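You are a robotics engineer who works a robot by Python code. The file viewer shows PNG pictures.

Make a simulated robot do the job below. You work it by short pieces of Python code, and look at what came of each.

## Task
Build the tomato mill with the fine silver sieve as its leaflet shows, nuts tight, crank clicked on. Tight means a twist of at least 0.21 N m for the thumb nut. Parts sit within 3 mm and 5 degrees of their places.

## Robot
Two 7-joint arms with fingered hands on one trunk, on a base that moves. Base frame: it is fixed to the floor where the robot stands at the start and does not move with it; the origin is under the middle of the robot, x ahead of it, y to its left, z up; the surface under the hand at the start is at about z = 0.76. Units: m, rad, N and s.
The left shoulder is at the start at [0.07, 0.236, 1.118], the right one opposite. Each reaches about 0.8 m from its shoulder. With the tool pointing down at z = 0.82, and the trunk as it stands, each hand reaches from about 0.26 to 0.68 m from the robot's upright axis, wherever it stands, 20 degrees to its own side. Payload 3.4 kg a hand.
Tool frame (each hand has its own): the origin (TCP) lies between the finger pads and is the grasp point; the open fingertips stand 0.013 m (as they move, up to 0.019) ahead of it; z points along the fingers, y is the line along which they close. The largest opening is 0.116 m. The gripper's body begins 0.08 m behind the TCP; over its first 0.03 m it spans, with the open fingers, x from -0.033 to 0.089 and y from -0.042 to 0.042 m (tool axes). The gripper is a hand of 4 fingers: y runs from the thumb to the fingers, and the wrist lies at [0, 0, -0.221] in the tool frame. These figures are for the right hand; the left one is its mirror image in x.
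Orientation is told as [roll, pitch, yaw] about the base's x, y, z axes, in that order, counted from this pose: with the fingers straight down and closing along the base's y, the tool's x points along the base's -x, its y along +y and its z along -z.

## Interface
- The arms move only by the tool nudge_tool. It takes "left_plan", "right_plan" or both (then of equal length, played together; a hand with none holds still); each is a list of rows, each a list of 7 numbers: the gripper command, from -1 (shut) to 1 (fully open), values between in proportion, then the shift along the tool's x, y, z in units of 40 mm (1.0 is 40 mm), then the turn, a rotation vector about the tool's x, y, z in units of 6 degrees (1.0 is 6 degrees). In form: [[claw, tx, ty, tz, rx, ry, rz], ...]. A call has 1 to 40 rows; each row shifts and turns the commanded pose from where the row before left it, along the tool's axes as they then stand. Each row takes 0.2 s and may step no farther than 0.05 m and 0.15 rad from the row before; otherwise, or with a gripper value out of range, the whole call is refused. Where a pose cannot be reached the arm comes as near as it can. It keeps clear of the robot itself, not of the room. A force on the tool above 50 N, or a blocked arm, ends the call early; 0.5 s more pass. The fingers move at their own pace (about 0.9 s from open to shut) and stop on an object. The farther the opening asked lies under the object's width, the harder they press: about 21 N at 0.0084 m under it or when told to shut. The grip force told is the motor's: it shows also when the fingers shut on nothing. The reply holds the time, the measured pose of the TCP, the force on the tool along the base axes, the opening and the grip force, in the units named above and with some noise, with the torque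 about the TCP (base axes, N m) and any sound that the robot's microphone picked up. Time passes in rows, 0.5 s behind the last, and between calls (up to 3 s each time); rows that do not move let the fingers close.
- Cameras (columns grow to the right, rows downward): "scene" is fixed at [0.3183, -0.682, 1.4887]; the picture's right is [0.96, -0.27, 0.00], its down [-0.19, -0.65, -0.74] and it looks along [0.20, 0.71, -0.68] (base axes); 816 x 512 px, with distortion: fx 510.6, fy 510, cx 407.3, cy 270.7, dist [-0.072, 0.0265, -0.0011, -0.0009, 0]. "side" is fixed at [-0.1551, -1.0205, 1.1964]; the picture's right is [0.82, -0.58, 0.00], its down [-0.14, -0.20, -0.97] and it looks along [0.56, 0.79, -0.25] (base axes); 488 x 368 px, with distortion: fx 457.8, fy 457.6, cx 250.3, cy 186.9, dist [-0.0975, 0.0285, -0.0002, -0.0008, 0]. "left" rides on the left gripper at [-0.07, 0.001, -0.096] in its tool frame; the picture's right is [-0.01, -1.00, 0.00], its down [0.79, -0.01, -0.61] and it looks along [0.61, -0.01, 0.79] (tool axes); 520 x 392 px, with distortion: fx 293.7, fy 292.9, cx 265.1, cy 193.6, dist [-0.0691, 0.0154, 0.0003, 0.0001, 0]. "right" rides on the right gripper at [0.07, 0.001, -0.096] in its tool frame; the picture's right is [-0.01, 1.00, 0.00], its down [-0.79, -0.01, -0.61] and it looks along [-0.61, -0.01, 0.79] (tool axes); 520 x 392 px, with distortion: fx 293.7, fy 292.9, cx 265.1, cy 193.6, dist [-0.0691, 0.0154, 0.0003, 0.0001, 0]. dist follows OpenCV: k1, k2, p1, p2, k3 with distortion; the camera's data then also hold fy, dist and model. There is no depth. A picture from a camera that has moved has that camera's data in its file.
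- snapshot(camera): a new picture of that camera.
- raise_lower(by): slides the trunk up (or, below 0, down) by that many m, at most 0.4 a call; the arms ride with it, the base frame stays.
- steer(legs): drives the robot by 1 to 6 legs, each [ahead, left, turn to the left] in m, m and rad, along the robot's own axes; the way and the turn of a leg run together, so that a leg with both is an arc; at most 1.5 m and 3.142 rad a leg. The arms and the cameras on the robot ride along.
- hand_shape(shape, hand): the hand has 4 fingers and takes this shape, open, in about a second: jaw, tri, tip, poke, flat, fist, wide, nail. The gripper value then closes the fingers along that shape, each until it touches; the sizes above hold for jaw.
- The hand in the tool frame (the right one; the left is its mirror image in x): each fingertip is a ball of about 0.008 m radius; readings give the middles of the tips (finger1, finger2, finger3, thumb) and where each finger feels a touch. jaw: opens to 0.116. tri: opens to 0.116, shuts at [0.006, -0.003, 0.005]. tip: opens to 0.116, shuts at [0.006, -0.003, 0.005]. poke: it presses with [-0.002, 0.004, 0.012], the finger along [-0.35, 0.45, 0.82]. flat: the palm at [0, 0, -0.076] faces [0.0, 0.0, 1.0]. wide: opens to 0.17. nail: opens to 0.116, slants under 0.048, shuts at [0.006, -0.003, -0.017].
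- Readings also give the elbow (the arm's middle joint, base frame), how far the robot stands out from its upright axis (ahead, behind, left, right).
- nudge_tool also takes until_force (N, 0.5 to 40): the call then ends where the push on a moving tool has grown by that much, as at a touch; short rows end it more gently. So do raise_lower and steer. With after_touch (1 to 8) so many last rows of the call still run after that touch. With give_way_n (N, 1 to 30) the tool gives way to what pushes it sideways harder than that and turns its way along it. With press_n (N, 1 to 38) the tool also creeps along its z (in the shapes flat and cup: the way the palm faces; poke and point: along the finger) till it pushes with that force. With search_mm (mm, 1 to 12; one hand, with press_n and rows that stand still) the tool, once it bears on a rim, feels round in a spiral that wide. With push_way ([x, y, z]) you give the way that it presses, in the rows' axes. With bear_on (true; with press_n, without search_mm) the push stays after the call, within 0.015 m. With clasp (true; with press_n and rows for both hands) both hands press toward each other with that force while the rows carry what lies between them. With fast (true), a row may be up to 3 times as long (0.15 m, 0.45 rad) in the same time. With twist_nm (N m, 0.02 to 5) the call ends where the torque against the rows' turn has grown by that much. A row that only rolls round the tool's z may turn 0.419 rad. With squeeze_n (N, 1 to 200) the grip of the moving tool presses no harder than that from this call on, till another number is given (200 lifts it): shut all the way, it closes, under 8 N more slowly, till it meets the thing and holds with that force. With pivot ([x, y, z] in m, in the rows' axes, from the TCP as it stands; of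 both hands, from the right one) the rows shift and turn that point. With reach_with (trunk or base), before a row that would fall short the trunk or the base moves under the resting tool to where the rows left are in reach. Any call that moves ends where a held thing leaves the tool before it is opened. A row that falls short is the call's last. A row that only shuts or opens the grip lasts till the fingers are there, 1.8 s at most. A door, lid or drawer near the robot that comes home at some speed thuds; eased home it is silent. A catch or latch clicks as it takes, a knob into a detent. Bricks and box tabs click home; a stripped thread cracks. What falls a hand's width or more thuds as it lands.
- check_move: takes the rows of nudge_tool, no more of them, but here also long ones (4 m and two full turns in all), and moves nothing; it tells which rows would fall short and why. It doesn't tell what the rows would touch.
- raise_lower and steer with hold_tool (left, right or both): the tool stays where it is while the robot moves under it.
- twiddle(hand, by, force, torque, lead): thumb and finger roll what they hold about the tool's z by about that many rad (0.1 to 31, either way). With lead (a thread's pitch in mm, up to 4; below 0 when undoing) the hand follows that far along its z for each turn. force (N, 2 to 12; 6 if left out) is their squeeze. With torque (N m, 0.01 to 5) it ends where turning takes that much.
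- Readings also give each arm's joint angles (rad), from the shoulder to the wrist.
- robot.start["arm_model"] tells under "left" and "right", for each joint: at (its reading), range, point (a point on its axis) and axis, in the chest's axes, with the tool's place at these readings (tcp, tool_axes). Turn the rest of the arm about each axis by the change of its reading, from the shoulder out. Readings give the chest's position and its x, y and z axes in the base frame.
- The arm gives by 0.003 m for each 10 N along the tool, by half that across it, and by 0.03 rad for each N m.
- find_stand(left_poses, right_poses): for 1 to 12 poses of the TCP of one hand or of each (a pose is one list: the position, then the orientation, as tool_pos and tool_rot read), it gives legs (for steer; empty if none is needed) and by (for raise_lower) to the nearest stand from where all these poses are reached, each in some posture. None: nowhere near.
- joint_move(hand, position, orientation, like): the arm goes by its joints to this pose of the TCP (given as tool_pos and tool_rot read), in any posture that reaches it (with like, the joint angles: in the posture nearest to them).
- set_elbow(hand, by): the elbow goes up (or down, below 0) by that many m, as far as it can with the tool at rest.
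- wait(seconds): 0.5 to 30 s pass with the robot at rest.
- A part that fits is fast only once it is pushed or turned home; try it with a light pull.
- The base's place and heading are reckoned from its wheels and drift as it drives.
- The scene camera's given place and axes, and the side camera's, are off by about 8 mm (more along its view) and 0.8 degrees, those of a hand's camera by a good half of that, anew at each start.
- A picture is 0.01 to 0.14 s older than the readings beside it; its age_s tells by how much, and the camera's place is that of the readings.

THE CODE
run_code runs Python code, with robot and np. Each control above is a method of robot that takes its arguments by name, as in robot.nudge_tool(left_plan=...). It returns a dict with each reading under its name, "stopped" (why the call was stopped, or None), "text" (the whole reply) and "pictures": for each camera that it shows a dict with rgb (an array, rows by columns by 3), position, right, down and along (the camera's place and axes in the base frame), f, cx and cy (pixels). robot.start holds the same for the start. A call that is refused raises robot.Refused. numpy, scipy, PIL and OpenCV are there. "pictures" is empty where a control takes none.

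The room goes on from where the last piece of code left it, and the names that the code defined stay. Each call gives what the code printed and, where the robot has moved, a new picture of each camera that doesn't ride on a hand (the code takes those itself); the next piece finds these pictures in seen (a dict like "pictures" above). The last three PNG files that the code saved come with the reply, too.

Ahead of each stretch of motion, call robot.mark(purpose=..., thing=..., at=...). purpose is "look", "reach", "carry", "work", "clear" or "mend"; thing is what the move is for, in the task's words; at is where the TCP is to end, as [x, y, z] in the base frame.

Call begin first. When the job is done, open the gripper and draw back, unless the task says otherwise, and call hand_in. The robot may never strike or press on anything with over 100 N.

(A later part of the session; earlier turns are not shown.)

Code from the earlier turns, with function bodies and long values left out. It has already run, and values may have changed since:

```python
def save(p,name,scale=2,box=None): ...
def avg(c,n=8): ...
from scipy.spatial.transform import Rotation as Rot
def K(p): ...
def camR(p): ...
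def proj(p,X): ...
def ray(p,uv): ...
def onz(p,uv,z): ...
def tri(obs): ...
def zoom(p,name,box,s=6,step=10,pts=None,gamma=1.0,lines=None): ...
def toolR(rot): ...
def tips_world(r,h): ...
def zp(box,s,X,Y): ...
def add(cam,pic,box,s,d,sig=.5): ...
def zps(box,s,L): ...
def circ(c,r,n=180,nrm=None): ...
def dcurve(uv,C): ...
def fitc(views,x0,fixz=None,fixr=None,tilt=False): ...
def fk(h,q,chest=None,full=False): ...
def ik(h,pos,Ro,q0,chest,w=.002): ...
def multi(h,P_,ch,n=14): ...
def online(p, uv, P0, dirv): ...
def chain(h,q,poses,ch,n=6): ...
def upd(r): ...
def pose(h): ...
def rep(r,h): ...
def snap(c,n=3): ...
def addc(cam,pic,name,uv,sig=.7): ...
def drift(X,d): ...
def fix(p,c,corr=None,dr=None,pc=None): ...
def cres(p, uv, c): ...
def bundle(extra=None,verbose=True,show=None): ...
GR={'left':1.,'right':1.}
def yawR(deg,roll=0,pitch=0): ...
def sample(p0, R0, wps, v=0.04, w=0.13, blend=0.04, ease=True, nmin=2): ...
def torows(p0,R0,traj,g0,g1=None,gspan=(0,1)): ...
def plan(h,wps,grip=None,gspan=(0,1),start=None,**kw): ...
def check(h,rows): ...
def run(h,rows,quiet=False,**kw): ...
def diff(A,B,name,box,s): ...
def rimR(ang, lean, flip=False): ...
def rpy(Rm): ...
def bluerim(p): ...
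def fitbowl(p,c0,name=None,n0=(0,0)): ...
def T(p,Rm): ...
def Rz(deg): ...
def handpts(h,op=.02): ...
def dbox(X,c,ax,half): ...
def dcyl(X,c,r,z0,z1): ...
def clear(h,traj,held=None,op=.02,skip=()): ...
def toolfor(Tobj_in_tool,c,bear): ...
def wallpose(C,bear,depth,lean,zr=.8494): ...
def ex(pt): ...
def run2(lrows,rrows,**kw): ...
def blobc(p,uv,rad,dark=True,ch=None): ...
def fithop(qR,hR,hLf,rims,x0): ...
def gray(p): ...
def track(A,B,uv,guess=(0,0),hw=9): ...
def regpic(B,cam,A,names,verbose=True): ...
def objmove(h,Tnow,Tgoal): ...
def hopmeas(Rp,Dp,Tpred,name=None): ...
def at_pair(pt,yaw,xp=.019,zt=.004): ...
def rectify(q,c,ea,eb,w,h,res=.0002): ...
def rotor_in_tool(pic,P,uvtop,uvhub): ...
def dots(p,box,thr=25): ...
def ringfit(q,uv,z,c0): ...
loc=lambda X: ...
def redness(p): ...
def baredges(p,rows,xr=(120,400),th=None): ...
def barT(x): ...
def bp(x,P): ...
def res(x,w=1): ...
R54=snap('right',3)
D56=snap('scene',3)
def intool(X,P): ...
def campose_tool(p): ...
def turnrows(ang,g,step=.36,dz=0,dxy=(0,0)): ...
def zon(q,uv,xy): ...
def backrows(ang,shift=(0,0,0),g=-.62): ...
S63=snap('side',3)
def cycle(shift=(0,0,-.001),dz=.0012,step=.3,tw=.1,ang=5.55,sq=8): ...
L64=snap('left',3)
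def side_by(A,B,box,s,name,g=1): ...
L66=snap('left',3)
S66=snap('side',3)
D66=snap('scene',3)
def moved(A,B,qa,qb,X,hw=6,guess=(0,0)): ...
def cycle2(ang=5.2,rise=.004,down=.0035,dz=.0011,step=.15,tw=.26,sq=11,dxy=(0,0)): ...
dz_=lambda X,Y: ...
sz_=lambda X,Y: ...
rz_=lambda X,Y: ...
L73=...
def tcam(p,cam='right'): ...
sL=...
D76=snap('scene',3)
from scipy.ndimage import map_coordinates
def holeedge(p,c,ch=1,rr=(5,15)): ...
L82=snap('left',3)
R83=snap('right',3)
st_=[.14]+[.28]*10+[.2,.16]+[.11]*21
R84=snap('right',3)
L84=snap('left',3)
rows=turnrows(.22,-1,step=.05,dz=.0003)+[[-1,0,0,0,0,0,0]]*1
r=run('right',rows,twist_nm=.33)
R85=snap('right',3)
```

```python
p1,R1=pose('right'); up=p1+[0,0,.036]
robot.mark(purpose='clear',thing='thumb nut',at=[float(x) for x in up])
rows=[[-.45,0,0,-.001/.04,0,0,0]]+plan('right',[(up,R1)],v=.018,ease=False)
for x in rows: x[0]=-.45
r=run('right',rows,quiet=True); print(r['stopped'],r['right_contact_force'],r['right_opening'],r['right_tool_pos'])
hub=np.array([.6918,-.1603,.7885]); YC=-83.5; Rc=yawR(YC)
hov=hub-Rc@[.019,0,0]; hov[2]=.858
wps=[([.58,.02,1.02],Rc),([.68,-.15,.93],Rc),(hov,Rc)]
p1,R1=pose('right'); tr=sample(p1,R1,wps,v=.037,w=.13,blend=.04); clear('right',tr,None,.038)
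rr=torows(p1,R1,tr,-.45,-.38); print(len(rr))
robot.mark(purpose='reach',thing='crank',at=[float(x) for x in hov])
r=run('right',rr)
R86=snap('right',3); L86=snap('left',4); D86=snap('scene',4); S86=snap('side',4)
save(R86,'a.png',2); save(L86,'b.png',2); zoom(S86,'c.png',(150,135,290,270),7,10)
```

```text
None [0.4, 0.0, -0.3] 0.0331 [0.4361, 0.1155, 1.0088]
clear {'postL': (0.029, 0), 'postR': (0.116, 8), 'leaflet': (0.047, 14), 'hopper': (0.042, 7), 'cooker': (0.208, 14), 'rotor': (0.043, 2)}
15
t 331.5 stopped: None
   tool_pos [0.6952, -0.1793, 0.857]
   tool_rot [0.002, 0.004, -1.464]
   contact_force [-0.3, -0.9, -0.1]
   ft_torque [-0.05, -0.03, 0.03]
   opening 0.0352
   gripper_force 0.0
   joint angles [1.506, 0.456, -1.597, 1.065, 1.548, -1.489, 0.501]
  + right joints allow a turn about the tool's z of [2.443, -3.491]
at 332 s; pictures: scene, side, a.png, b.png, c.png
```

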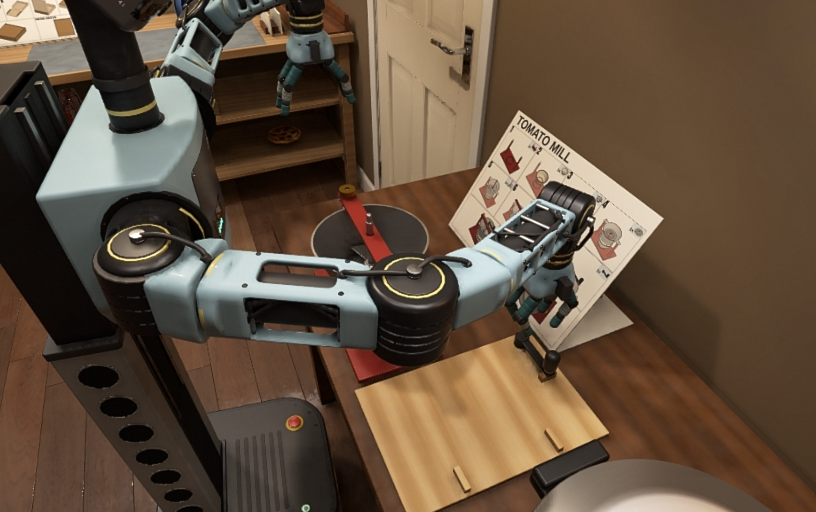

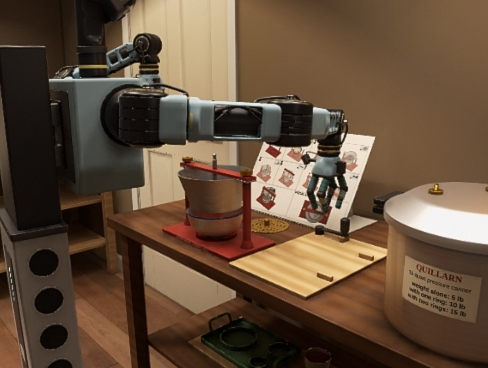

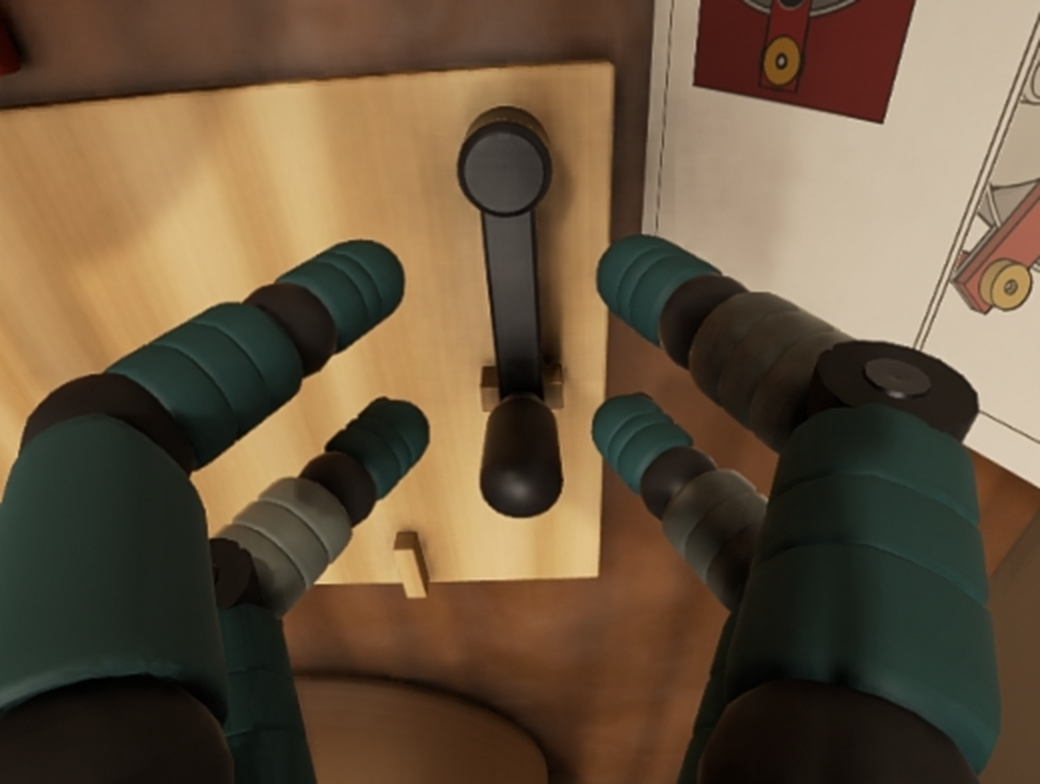

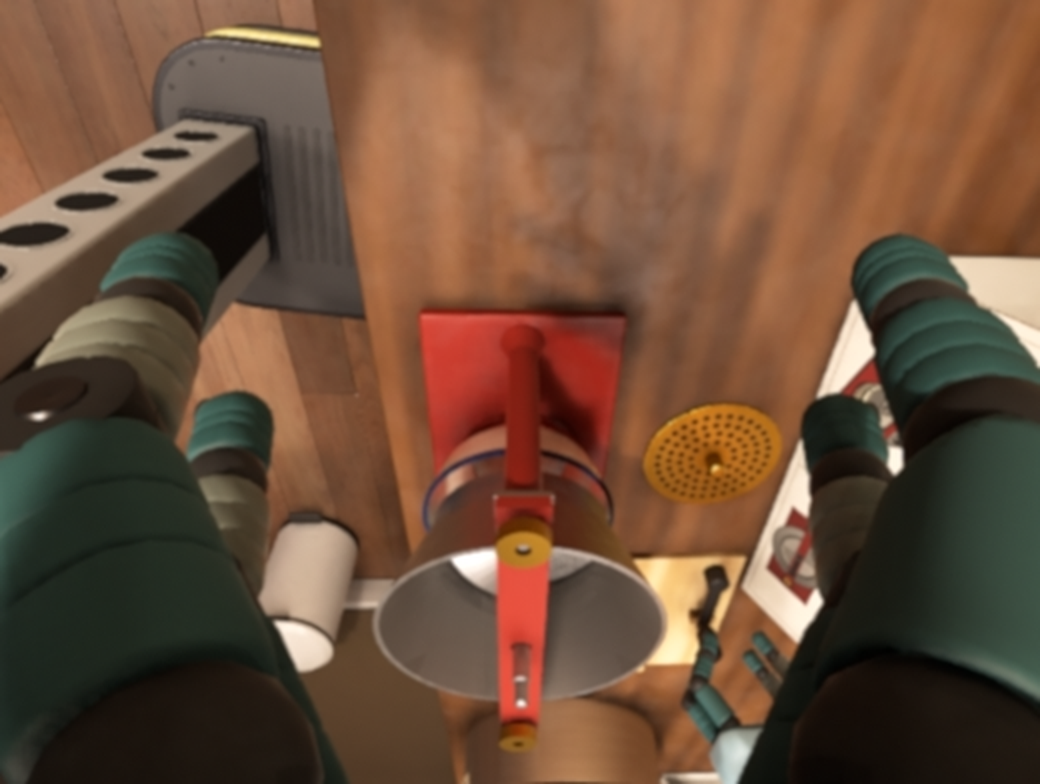

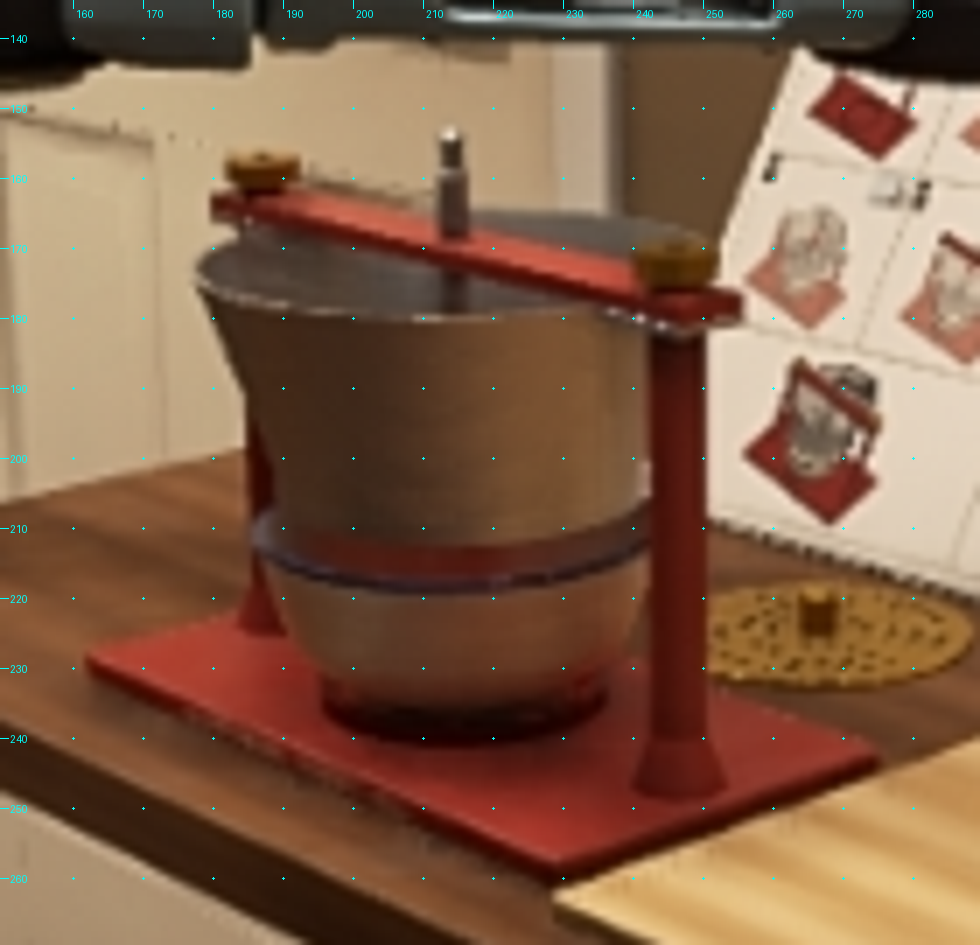

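```python
def rimpts(p,q,c,r,angs,span=3.5,minc=6):
    a=p['rgb'].astype(float); g=a[...,2]-a[...,0]*.6-a[...,1]*.4; P=[]
    for an in np.radians(angs):
        X=np.array([c[0]+r*np.cos(an),c[1]+r*np.sin(an),c[2]]); X2=np.array([c[0]+r*np.cos(an+.02),c[1]+r*np.sin(an+.02),c[2]])
        u=proj(q,X)[0]; t=proj(q,X2)[0]-u; t/=np.linalg.norm(t); n=np.array([-t[1],t[0]]); s=np.linspace(-span,span,57)
        v=map_coordinates(g,[u[1]+s*n[1],u[0]+s*n[0]],order=3); i=np.argmax(v)
        if 6<i<50 and v[i]-max(v[0],v[-1])>minc: P.append(u+s[i]*n)
    return np.array(P)
qL4=fix(L64,'left'); qL6=fix(L66,'left'); qs=fix(S63,'side'); qd=fix(D56,'scene')
zoom(D76,'c.png',(315,255,450,385),7,10)
res_={}
for nm,(Lp,qLp,Sp,Dp,c0) in {'before':(L64,qL4,S63,D56,[.4525,-.001,.838]),'after':(L66,qL6,S86,D76,[.449,-.008,.838])}.items():
    x=np.array(c0+[.0665])
    for it in range(3):
        a=rimpts(Lp,qLp,x[:3],x[3],list(range(10,84,4))+list(range(110,186,4))); b=rimpts(Sp,qs,x[:3],x[3],range(160,295,4)); c=rimpts(Dp,qd,x[:3],x[3],list(range(165,268,4))+list(range(300,350,4)))
        x,e=fitc([(qLp,a),(qs,b),(qd,c)],x)
    print(nm,x,e,len(a),len(b),len(c)); res_[nm]=(x,a,b,c)
x,a,b,c=res_['after']
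zoom(L66,'a.png',(195,170,325,260),7,10,pts=a); zoom(D76,'c.png',(315,255,450,385),7,10,pts=c); zoom(S86,'b.png',(180,195,255,250),10,10,pts=b)
```

```text
before [ 0.4538 -0.0008  0.8434  0.0761] 0.22 38 34 37
after [ 0.4499 -0.0097  0.8436  0.0763] 0.21 38 34 37
at 332 s; pictures: a.png, c.png, b.png
```

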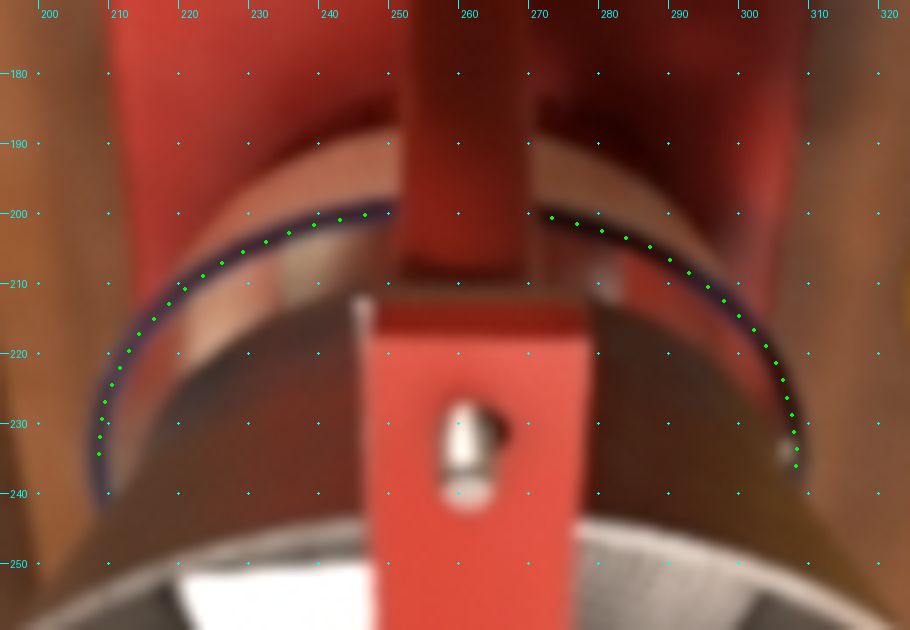

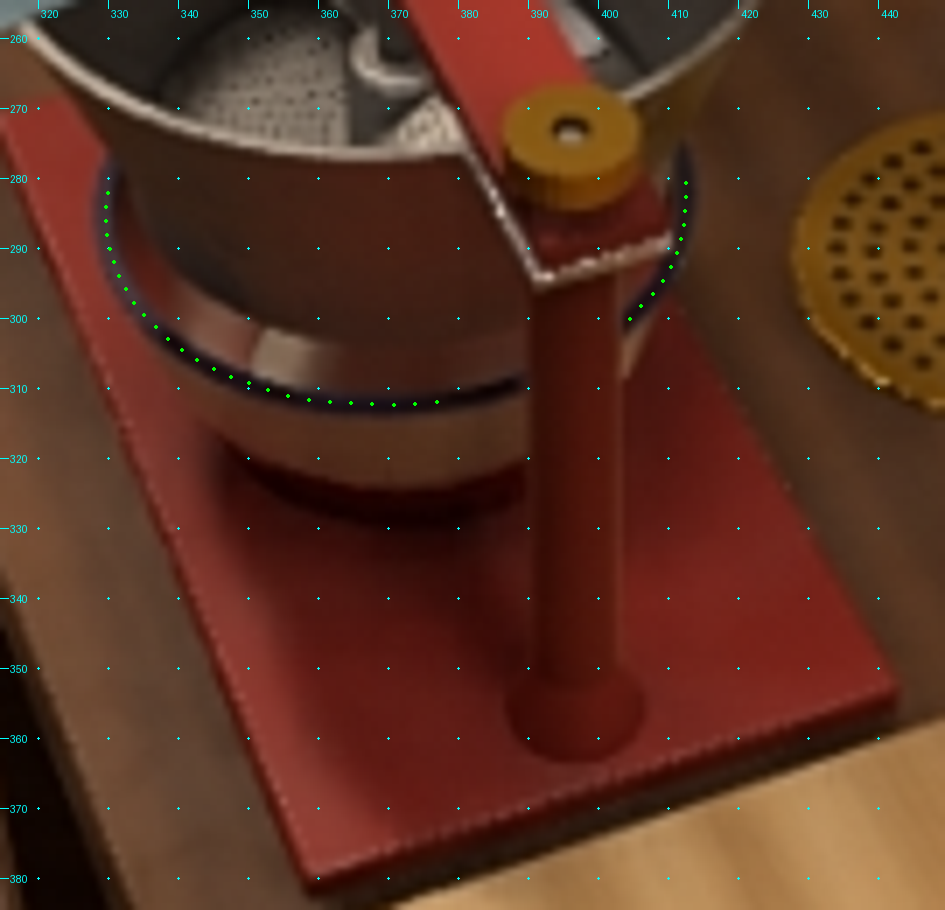

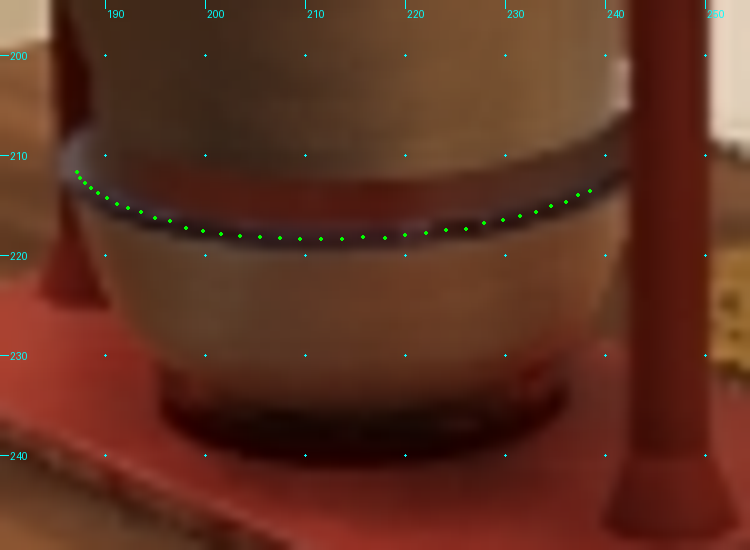

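```python
qd=fix(D76,'scene'); print('right nut',onz(qd,zp((315,255),7,571,130),.9695))
qt=tcam(R86); qR=fix(R86,'right'); P86=pose('right'); qs=fix(S86,'side'); qd=fix(D86,'scene')
zoom(R86,'a.png',(215,40,300,270),4.5,10,gamma=.6)
qL=regpic(L86,'left',L73,['gp',[.355,.128,.772],[.511,.148,.772],'bFL',[.435,.133,.947]])
zoom(L86,'b.png',(240,310,285,385),12,10); zoom(D86,'c.png',(350,200,390,245),20,5)
```

```text
right nut [ 0.4665 -0.1311  0.9695]
reg 4 [ 0.0026 -0.0001  0.0006 -0.0001  0.     -0.0003] 0.14
at 332 s; pictures: a.png, b.png, c.png
```

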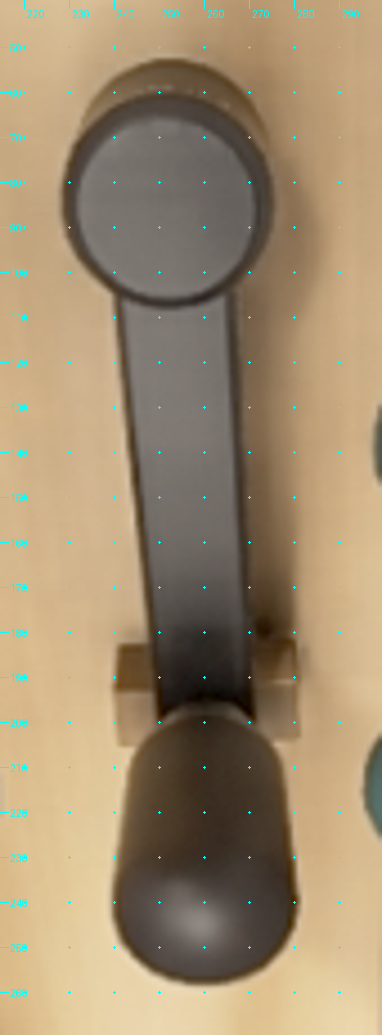

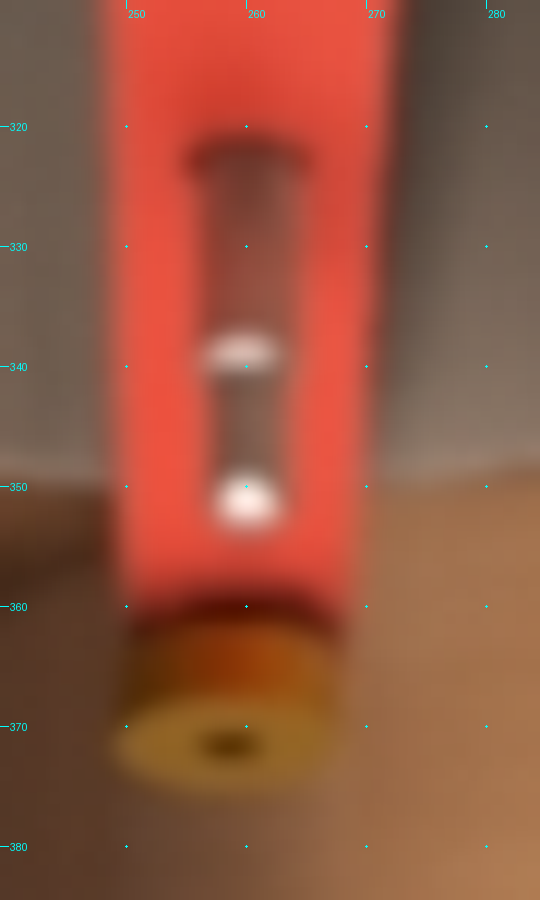

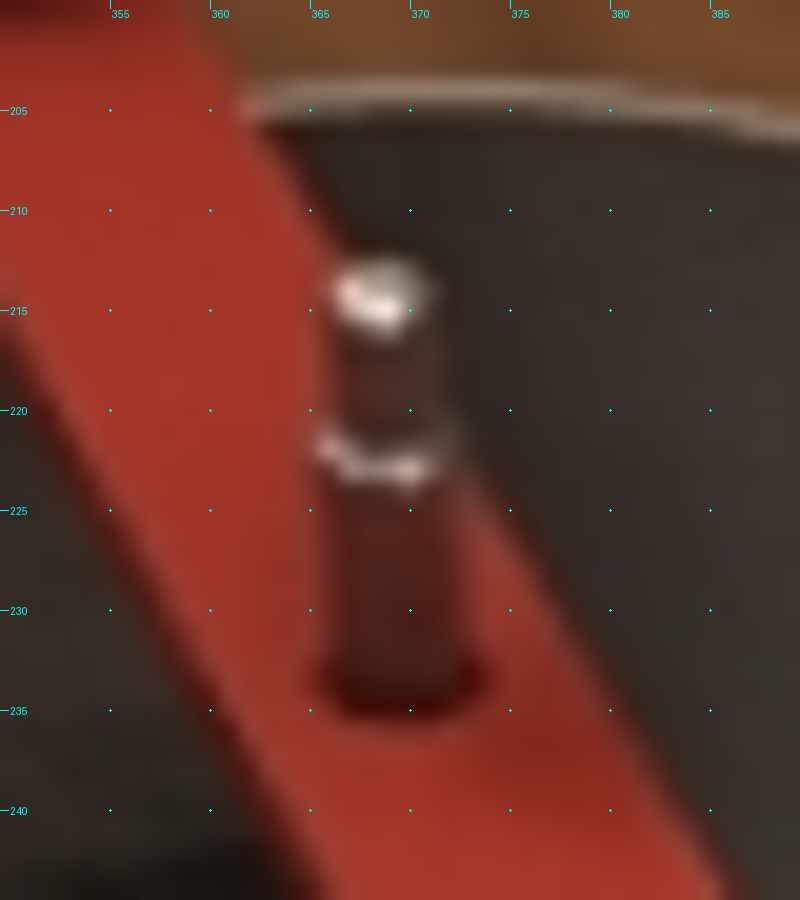

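```python
z_=lambda X,Y:zp((215,40),4.5,X,Y)
uh=z_(167.5,206)
print('hub tri',tri([(qR,uh),(fix(D66,'scene'),dz_(247,181)),(fix(S66,'side'),sz_(205,308))]))
zt=.857-.7885
H=onz(qt,uh,zt).ravel(); print('hub tool',H,'diam',np.linalg.norm(onz(qt,z_(62,200),zt+.001)-onz(qt,z_(274,200),zt+.001)))
A=[onz(qt,z_(*u),zt+.002).ravel() for u in [(116,320),(238,320),(153,660),(254,660)]]; print(A)
m1=(A[0]+A[1])/2; m2=(A[2]+A[3])/2; dirv=m2-H; print('arm angle in tool',np.degrees(np.arctan2(dirv[1],-dirv[0])),np.linalg.norm(A[0]-A[1]))
SH2,e=tri([(qd,(368.7,213.9)),(qL,(260.1,351.6)),(qs,zp((150,135),7,451,134))]); print('shaft',SH2,e)
print('centre hole',tri([(qd,(369.5,233.3)),(qL,(260.1,323.3))]), (sL+np.array([.466,-.132,.9675]))/2)
# leaflet's lower edge in tool frame
print(onz(qt,(322,110),.857-.762),onz(qt,(327,10),.857-.762))
```

```text
hub tri (array([ 0.6907, -0.161 ,  0.7887]), [array([1.8, 0.7]), array([-0.6,  0.2]), array([-0. , -0.1])])
hub tool [ 0.0198 -0.0019  0.0685] diam 0.025453728618405648
[array([ 0.0049, -0.0092,  0.0705]), array([0.0045, 0.0063, 0.0705]), array([-0.0486, -0.0073,  0.0705]), array([-0.0489,  0.0079,  0.0705])]
arm angle in tool 1.8587463108570093 0.015525134838668273
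shaft [ 0.4517 -0.0078  0.9956] [array([-0.3,  0. ]), array([ 0.1, -0.1]), array([ 0.1, -0.1])]
centre hole (array([ 0.4517, -0.0099,  0.957 ]), [array([ 0.1, -0. ]), array([-0.1, -0. ])]) [ 0.4507 -0.0083  0.9675]
[-0.0051  0.0424  0.095 ] [0.0529 0.0401 0.095 ]
at 332 s; pictures: none, as the robot has not moved
```

```python
p1,R1=pose('right'); Rn=R1@Rot.from_rotvec([0,0,np.radians(-1.9)]).as_matrix()
hubW=p1+R1@[.0198,-.0019,0]; base=hubW-Rn@[.019,0,0]
pa=base+R1@[0,0,.02]; pb=base+R1@[0,0,.052]; pc_=base+R1@[0,0,.0692]
robot.mark(purpose='reach',thing='crank',at=[float(x) for x in pc_])
r=run('right',plan('right',[(pa,Rn),(pb,Rn)],v=.014,blend=.004),quiet=True); print(r['stopped'],r['right_tool_pos'],r['right_contact_force'])
r=run('right',torows(pb,Rn,sample(pb,Rn,[(pc_,Rn)],v=.004,ease=False),GR['right']),until_force=3); print(r['right_fingertips'])
R87=snap('right',3); S87=snap('side',3); save(R87,'a.png',2); zoom(S87,'b.png',(295,195,365,250),14,10,gamma=.6)
```

```text
None [0.6943, -0.1782, 0.8058] [0.1, -0.1, -1.3]
t 334.7 stopped: None
   tool_pos [0.6928, -0.1781, 0.7882]
   tool_rot [-0.001, 0.002, -1.431]
   contact_force [0.2, -0.1, 0.7]
   ft_torque [-0.01, 0.0, 0.05]
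   opening 0.0352
   gripper_force 0.1
   joint angles [1.382, 0.41, -1.611, 0.984, 1.491, -1.377, 0.442]
  + right joints allow a turn about the tool's z of [2.443, -3.316]
[[0.0194, 0.0255, 0.0044], [-0.0187, 0.026, 0.0052], [-0.0189, -0.0264, 0.0042], [0.0195, -0.0247, 0.0054]]
at 335 s; pictures: scene, side, a.png, b.png
```

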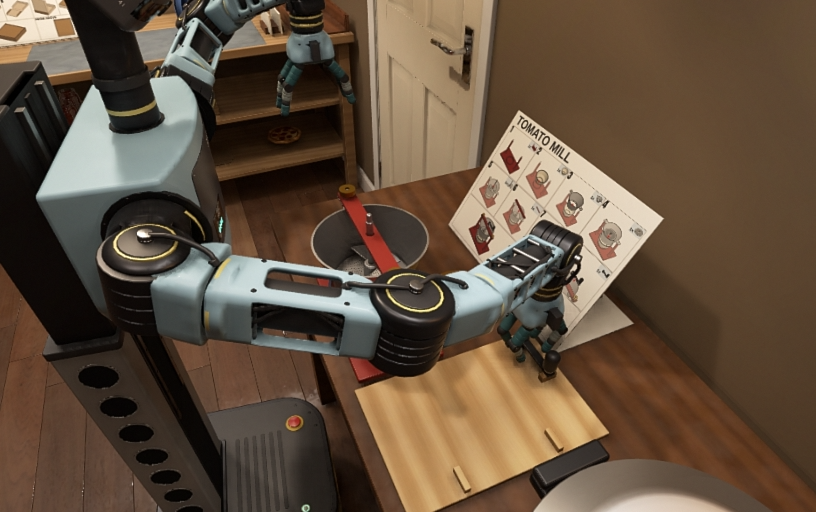

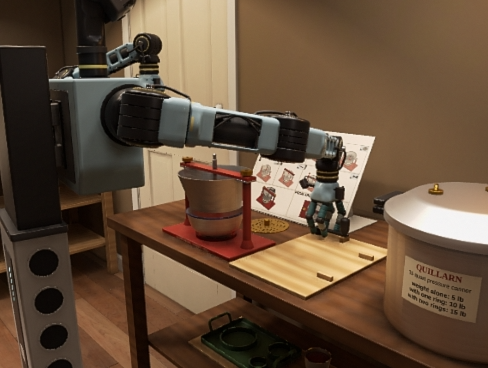

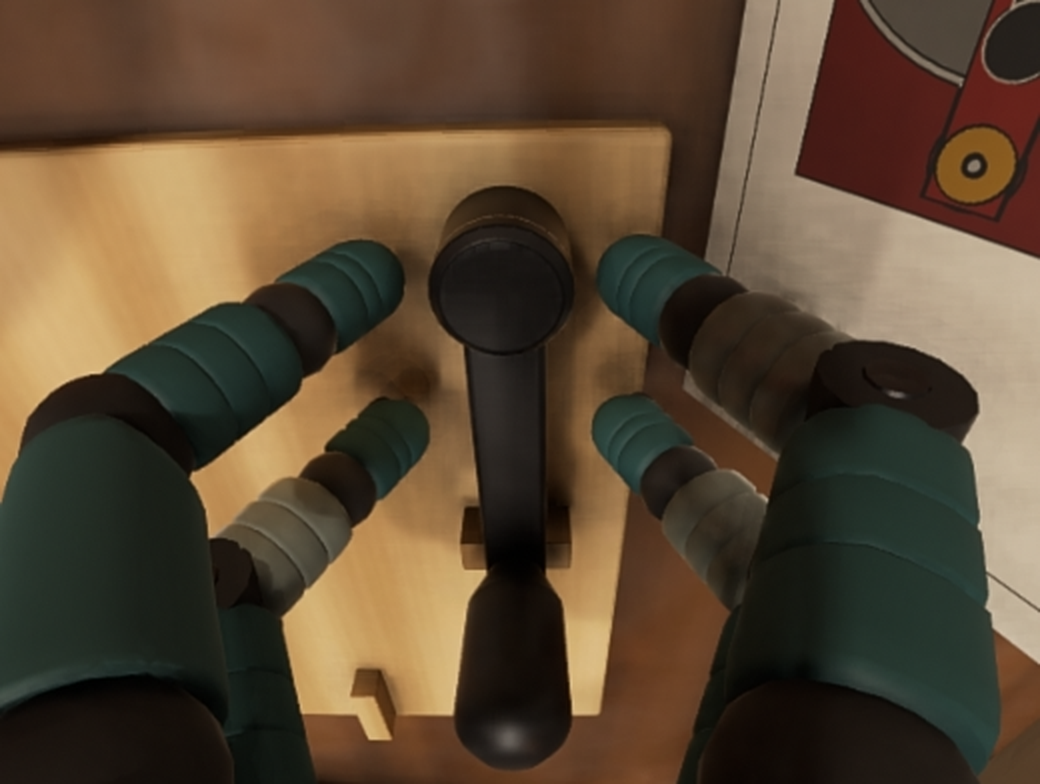

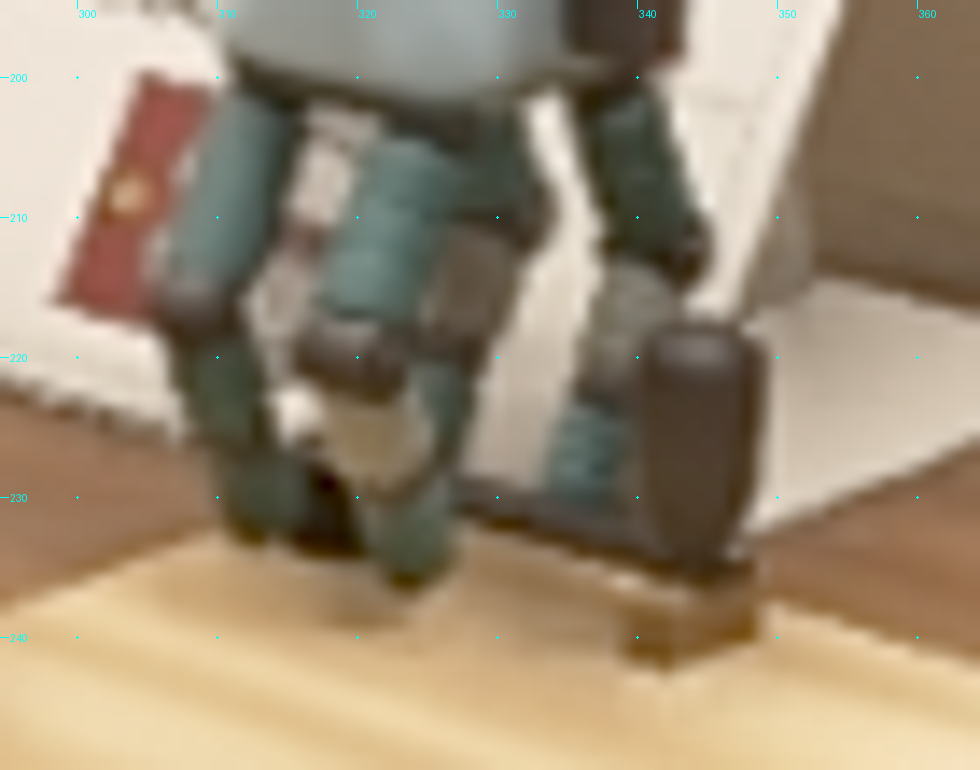

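```python
qt=tcam(R87); print(onz(qt,(250.3,147.3),-.0005))
r=run('right',[[-1,0,0,0,0,0,0]],squeeze_n=17); print(r['right_fingertips'])
R88=snap('right',3)
tch=r.get('right_touch')
if tch and sum(t is not None for t in tch)>=3:
    p1,R1=pose('right')
    robot.mark(purpose='carry',thing='crank',at=[.454,-.027,1.02])
    r=run('right',plan('right',[(p1+[-.004,0,.035],R1)],v=.012)); print(r['right_fingertips'])
    R89=snap('right',3); S89=snap('side',3); side_by(R88,R89,(150,70,350,392),3,'t.png',.6); zoom(S89,'b.png',(295,185,365,245),14,10,gamma=.6)
else: save(R88,'a.png',2)
```

```text
[ 0.0189  0.     -0.0005]
t 336.0 stopped: None
   tool_pos [0.6926, -0.1779, 0.7884]
   tool_rot [0.001, 0.002, -1.431]
   contact_force [1.2, -0.2, 0.9]
   ft_torque [-0.04, -0.02, 0.01]
   opening 0.0189
   gripper_force 14.5
   joint angles [1.382, 0.412, -1.611, 0.984, 1.491, -1.377, 0.442]
  + left_mean force [0.02, 0.15, -0.17]
  + right_mean force [0.08, -0.06, 0.25]
  + right_touch [[0.0174, 0.0126, 0.0044], [-0.0193, 0.0077, 0.0051], [-0.0185, -0.009, 0.0051], [0.0177, -0.0136, 0.0044]]
  + right joints allow a turn about the tool's z of [2.443, -3.316]
[[0.0195, 0.0197, 0.0053], [-0.0185, 0.0155, 0.0056], [-0.0193, -0.0149, 0.0057], [0.0197, -0.0202, 0.0051]]
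t 337.5 stopped: None
   tool_pos [0.6889, -0.1778, 0.824]
   tool_rot [0.001, 0.004, -1.431]
   contact_force [-0.6, 0.4, -0.8]
   ft_torque [0.02, 0.01, -0.05]
   opening 0.0202
   gripper_force 12.1
   joint angles [1.45, 0.457, -1.618, 1.073, 1.525, -1.428, 0.48]
  + right_touch [[0.0184, 0.0131, 0.0041], [-0.0191, 0.0083, 0.0041], [-0.0186, -0.0084, 0.0047], [0.0182, -0.0127, 0.0041]]
  + right joints allow a turn about the tool's z of [2.443, -3.316]
[[0.019, 0.0173, 0.0045], [-0.0194, 0.0126, 0.0039], [-0.0192, -0.0124, 0.0042], [0.0191, -0.0179, 0.0042]]
at 337 s; pictures: scene, side, t.png, b.png
```

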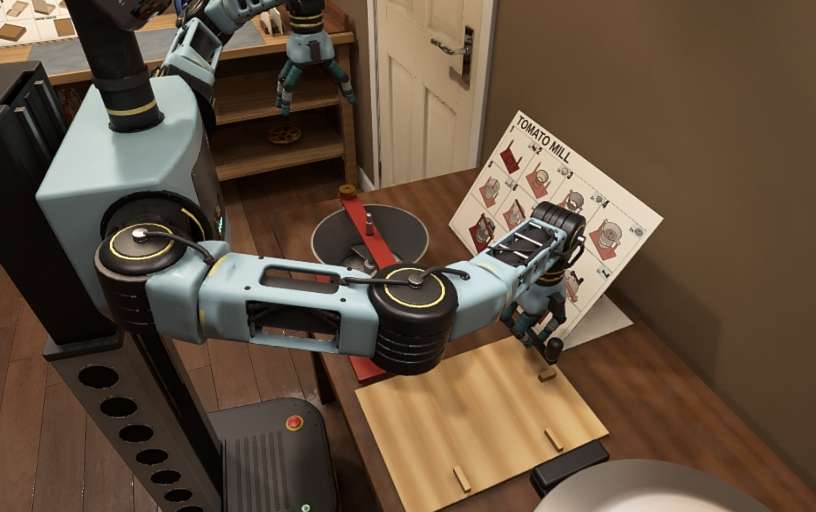

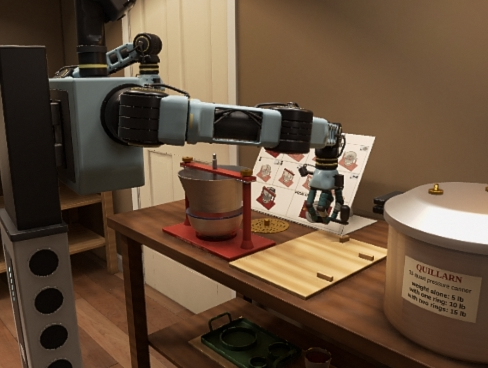

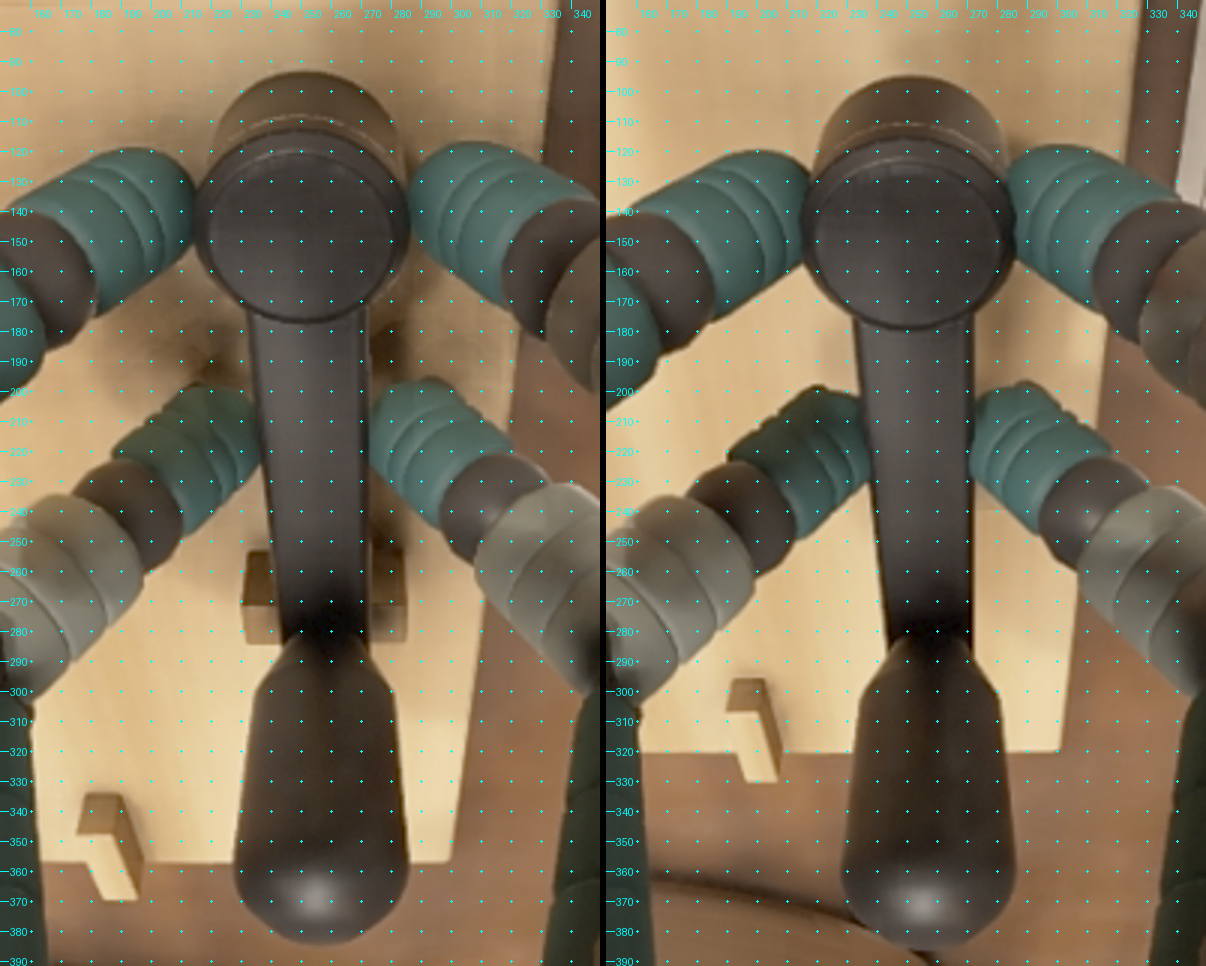

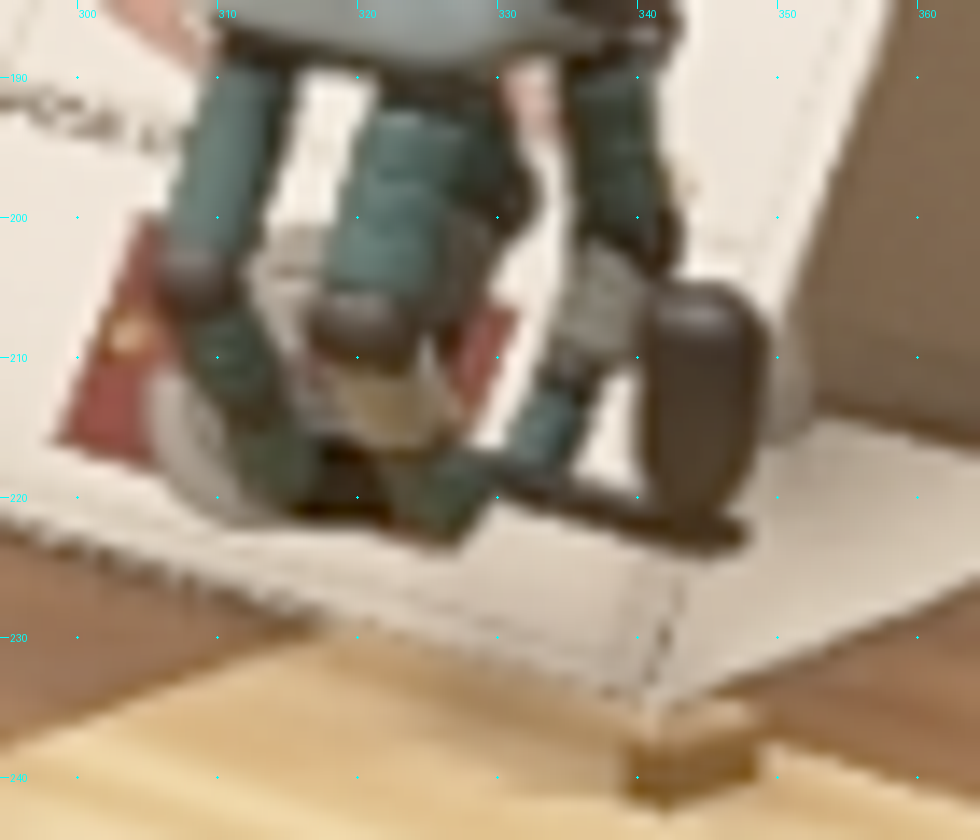

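```python
p1,R1=pose('right'); Rg=yawR(-83.1); HB=np.array([.0185,0,.0185])
pg=SH2+[0,0,.008]-Rg@HB; print(pg)
wps=[([.675,-.168,.90],Rg),([.59,-.10,1.02],Rg),(pg+[.025,-.012,.018],Rg),(pg,Rg)]
heldc=np.array([[.0185,0,.006,.0135]]+[[x,0,.004,.008] for x in np.linspace(0,-.07,6)]+[[-.066,0,z,.013] for z in (-.01,-.03)])
tr=sample(p1,R1,wps,v=.033,w=.12,blend=.03); clear('right',tr,heldc,.02)
robot.mark(purpose='carry',thing='crank',at=[float(x) for x in pg])
r=run('right',torows(p1,R1,tr,-1)); print(r['right_fingertips'])
R90=snap('right',3); L90=snap('left',4); S90=snap('side',4); D90=snap('scene',2)
save(R90,'a.png',2); zoom(L90,'b.png',(230,315,295,392),12,10,gamma=.6); zoom(S90,'c.png',(190,120,260,180),15,10,gamma=.6)
```

```text
[ 0.454  -0.0261  1.0221]
clear {'postL': (0.11, 14), 'postR': (0.048, 14), 'leaflet': (0.049, 0), 'hopper': (0.054, 14), 'cooker': (0.193, 1), 'rotor': (0.006, 14)}
t 341.0 stopped: None
   tool_pos [0.4534, -0.0288, 1.0212]
   tool_rot [0.001, 0.0, -1.445]
   contact_force [0.5, 0.1, -0.5]
   ft_torque [0.02, 0.04, 0.03]
   opening 0.019
   gripper_force 12.0
   joint angles [1.801, 0.438, -1.403, 1.963, 1.864, -1.73, 1.44]
  + right_touch [[0.0172, 0.0127, 0.0045], [-0.0191, 0.0082, 0.0038], [-0.0194, -0.0076, 0.0032], [0.017, -0.013, 0.0034]]
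  + right joints allow a turn about the tool's z of [2.269, -4.363]
[[0.019, 0.0173, 0.0045], [-0.0194, 0.0126, 0.0039], [-0.0192, -0.0124, 0.0042], [0.0191, -0.0179, 0.0042]]
at 341 s; pictures: scene, side, a.png, b.png, c.png
```

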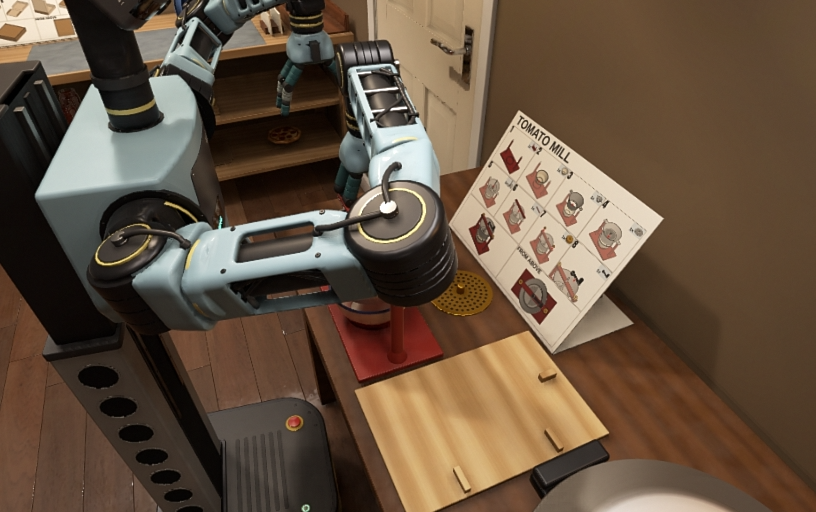

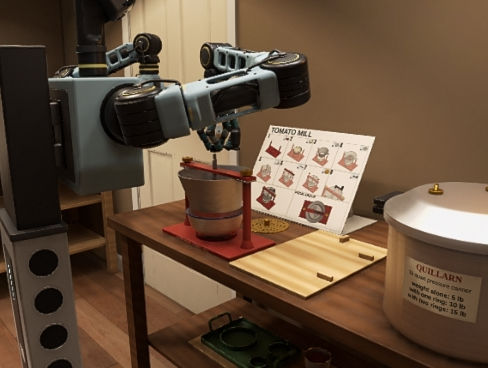

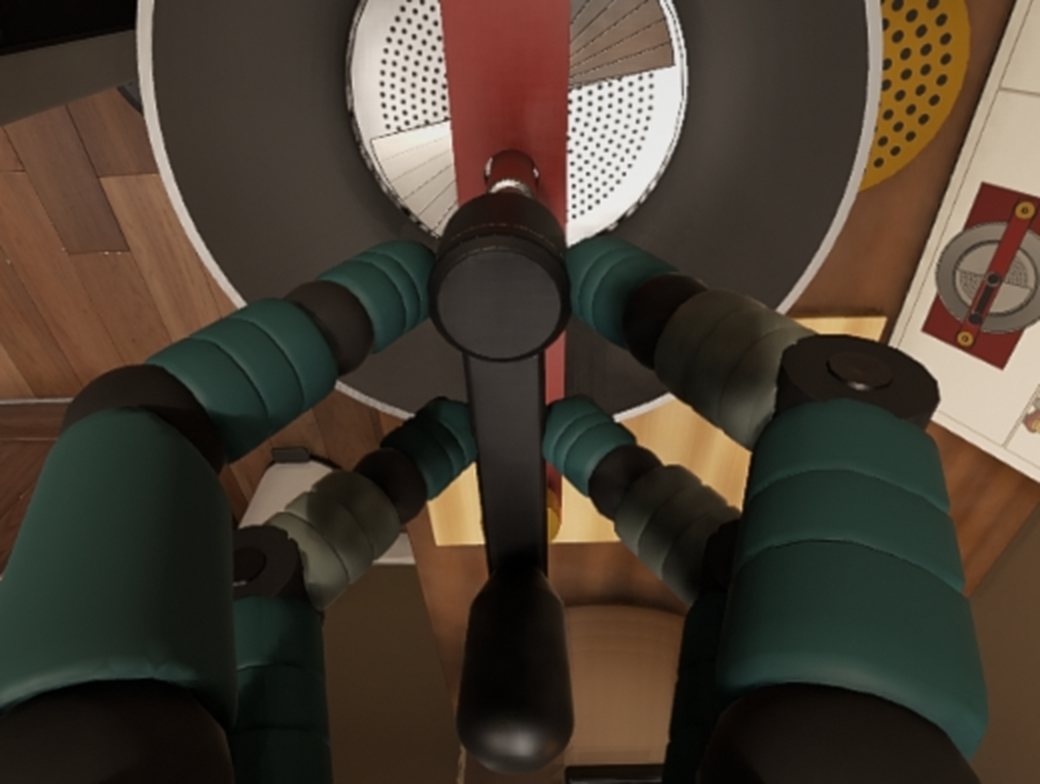

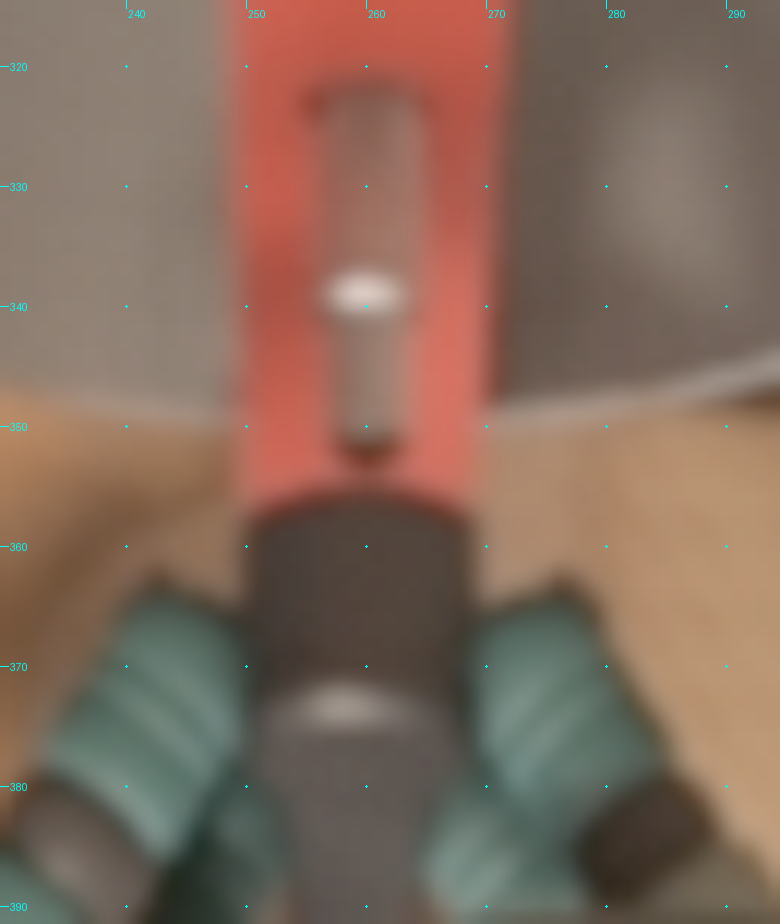

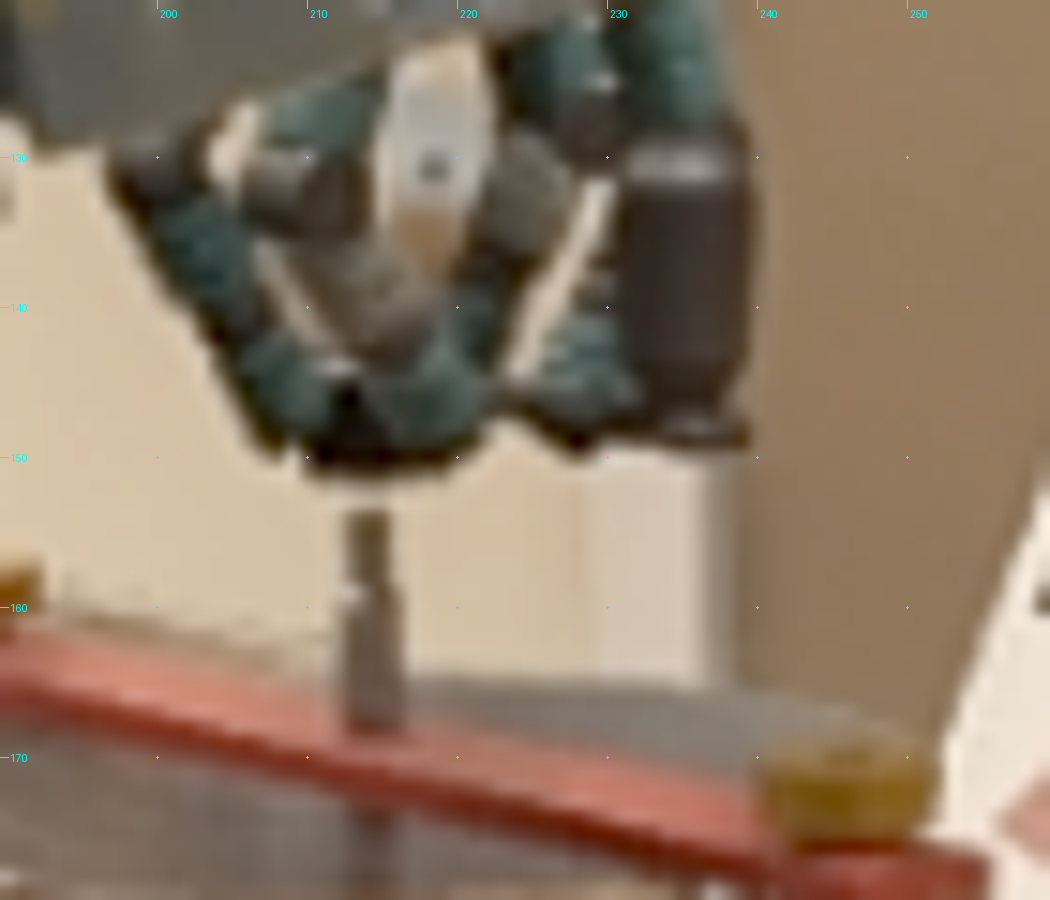

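```python
qt=tcam(R90); P90=pose('right'); qR=fix(R90,'right'); print(intool(qR['position'],P90),qt['position'])
zb=P90[0][2]
Sx=intool(SH2,P90); print('shaft tip in tool',Sx)
sh=intool([SH2[0],SH2[1]-.0003,.9825],P90); ho=intool([.4510,-.0085,.955],P90)
zoom(R90,'a.png',(210,65,295,185),8,10,gamma=.6,pts=np.r_[proj(qt,circ([.0185,0,.0185],.0127,60)),proj(qt,circ([.0185,0,-.0005],.0127,60)),proj(qt,circ(sh,.006,20)),proj(qt,circ(ho,.007,20))])
zoom(R90,'b.png',(235,65,277,105),20,5,gamma=.7)
zoom(R54,'c.png',(230,295,280,362),14,5,gamma=.7)
```

```text
[ 0.07    0.0045 -0.093 ] [ 0.0675  0.006  -0.0915]
shaft tip in tool [0.0211 0.001  0.0256]
at 341 s; pictures: a.png, b.png, c.png
```

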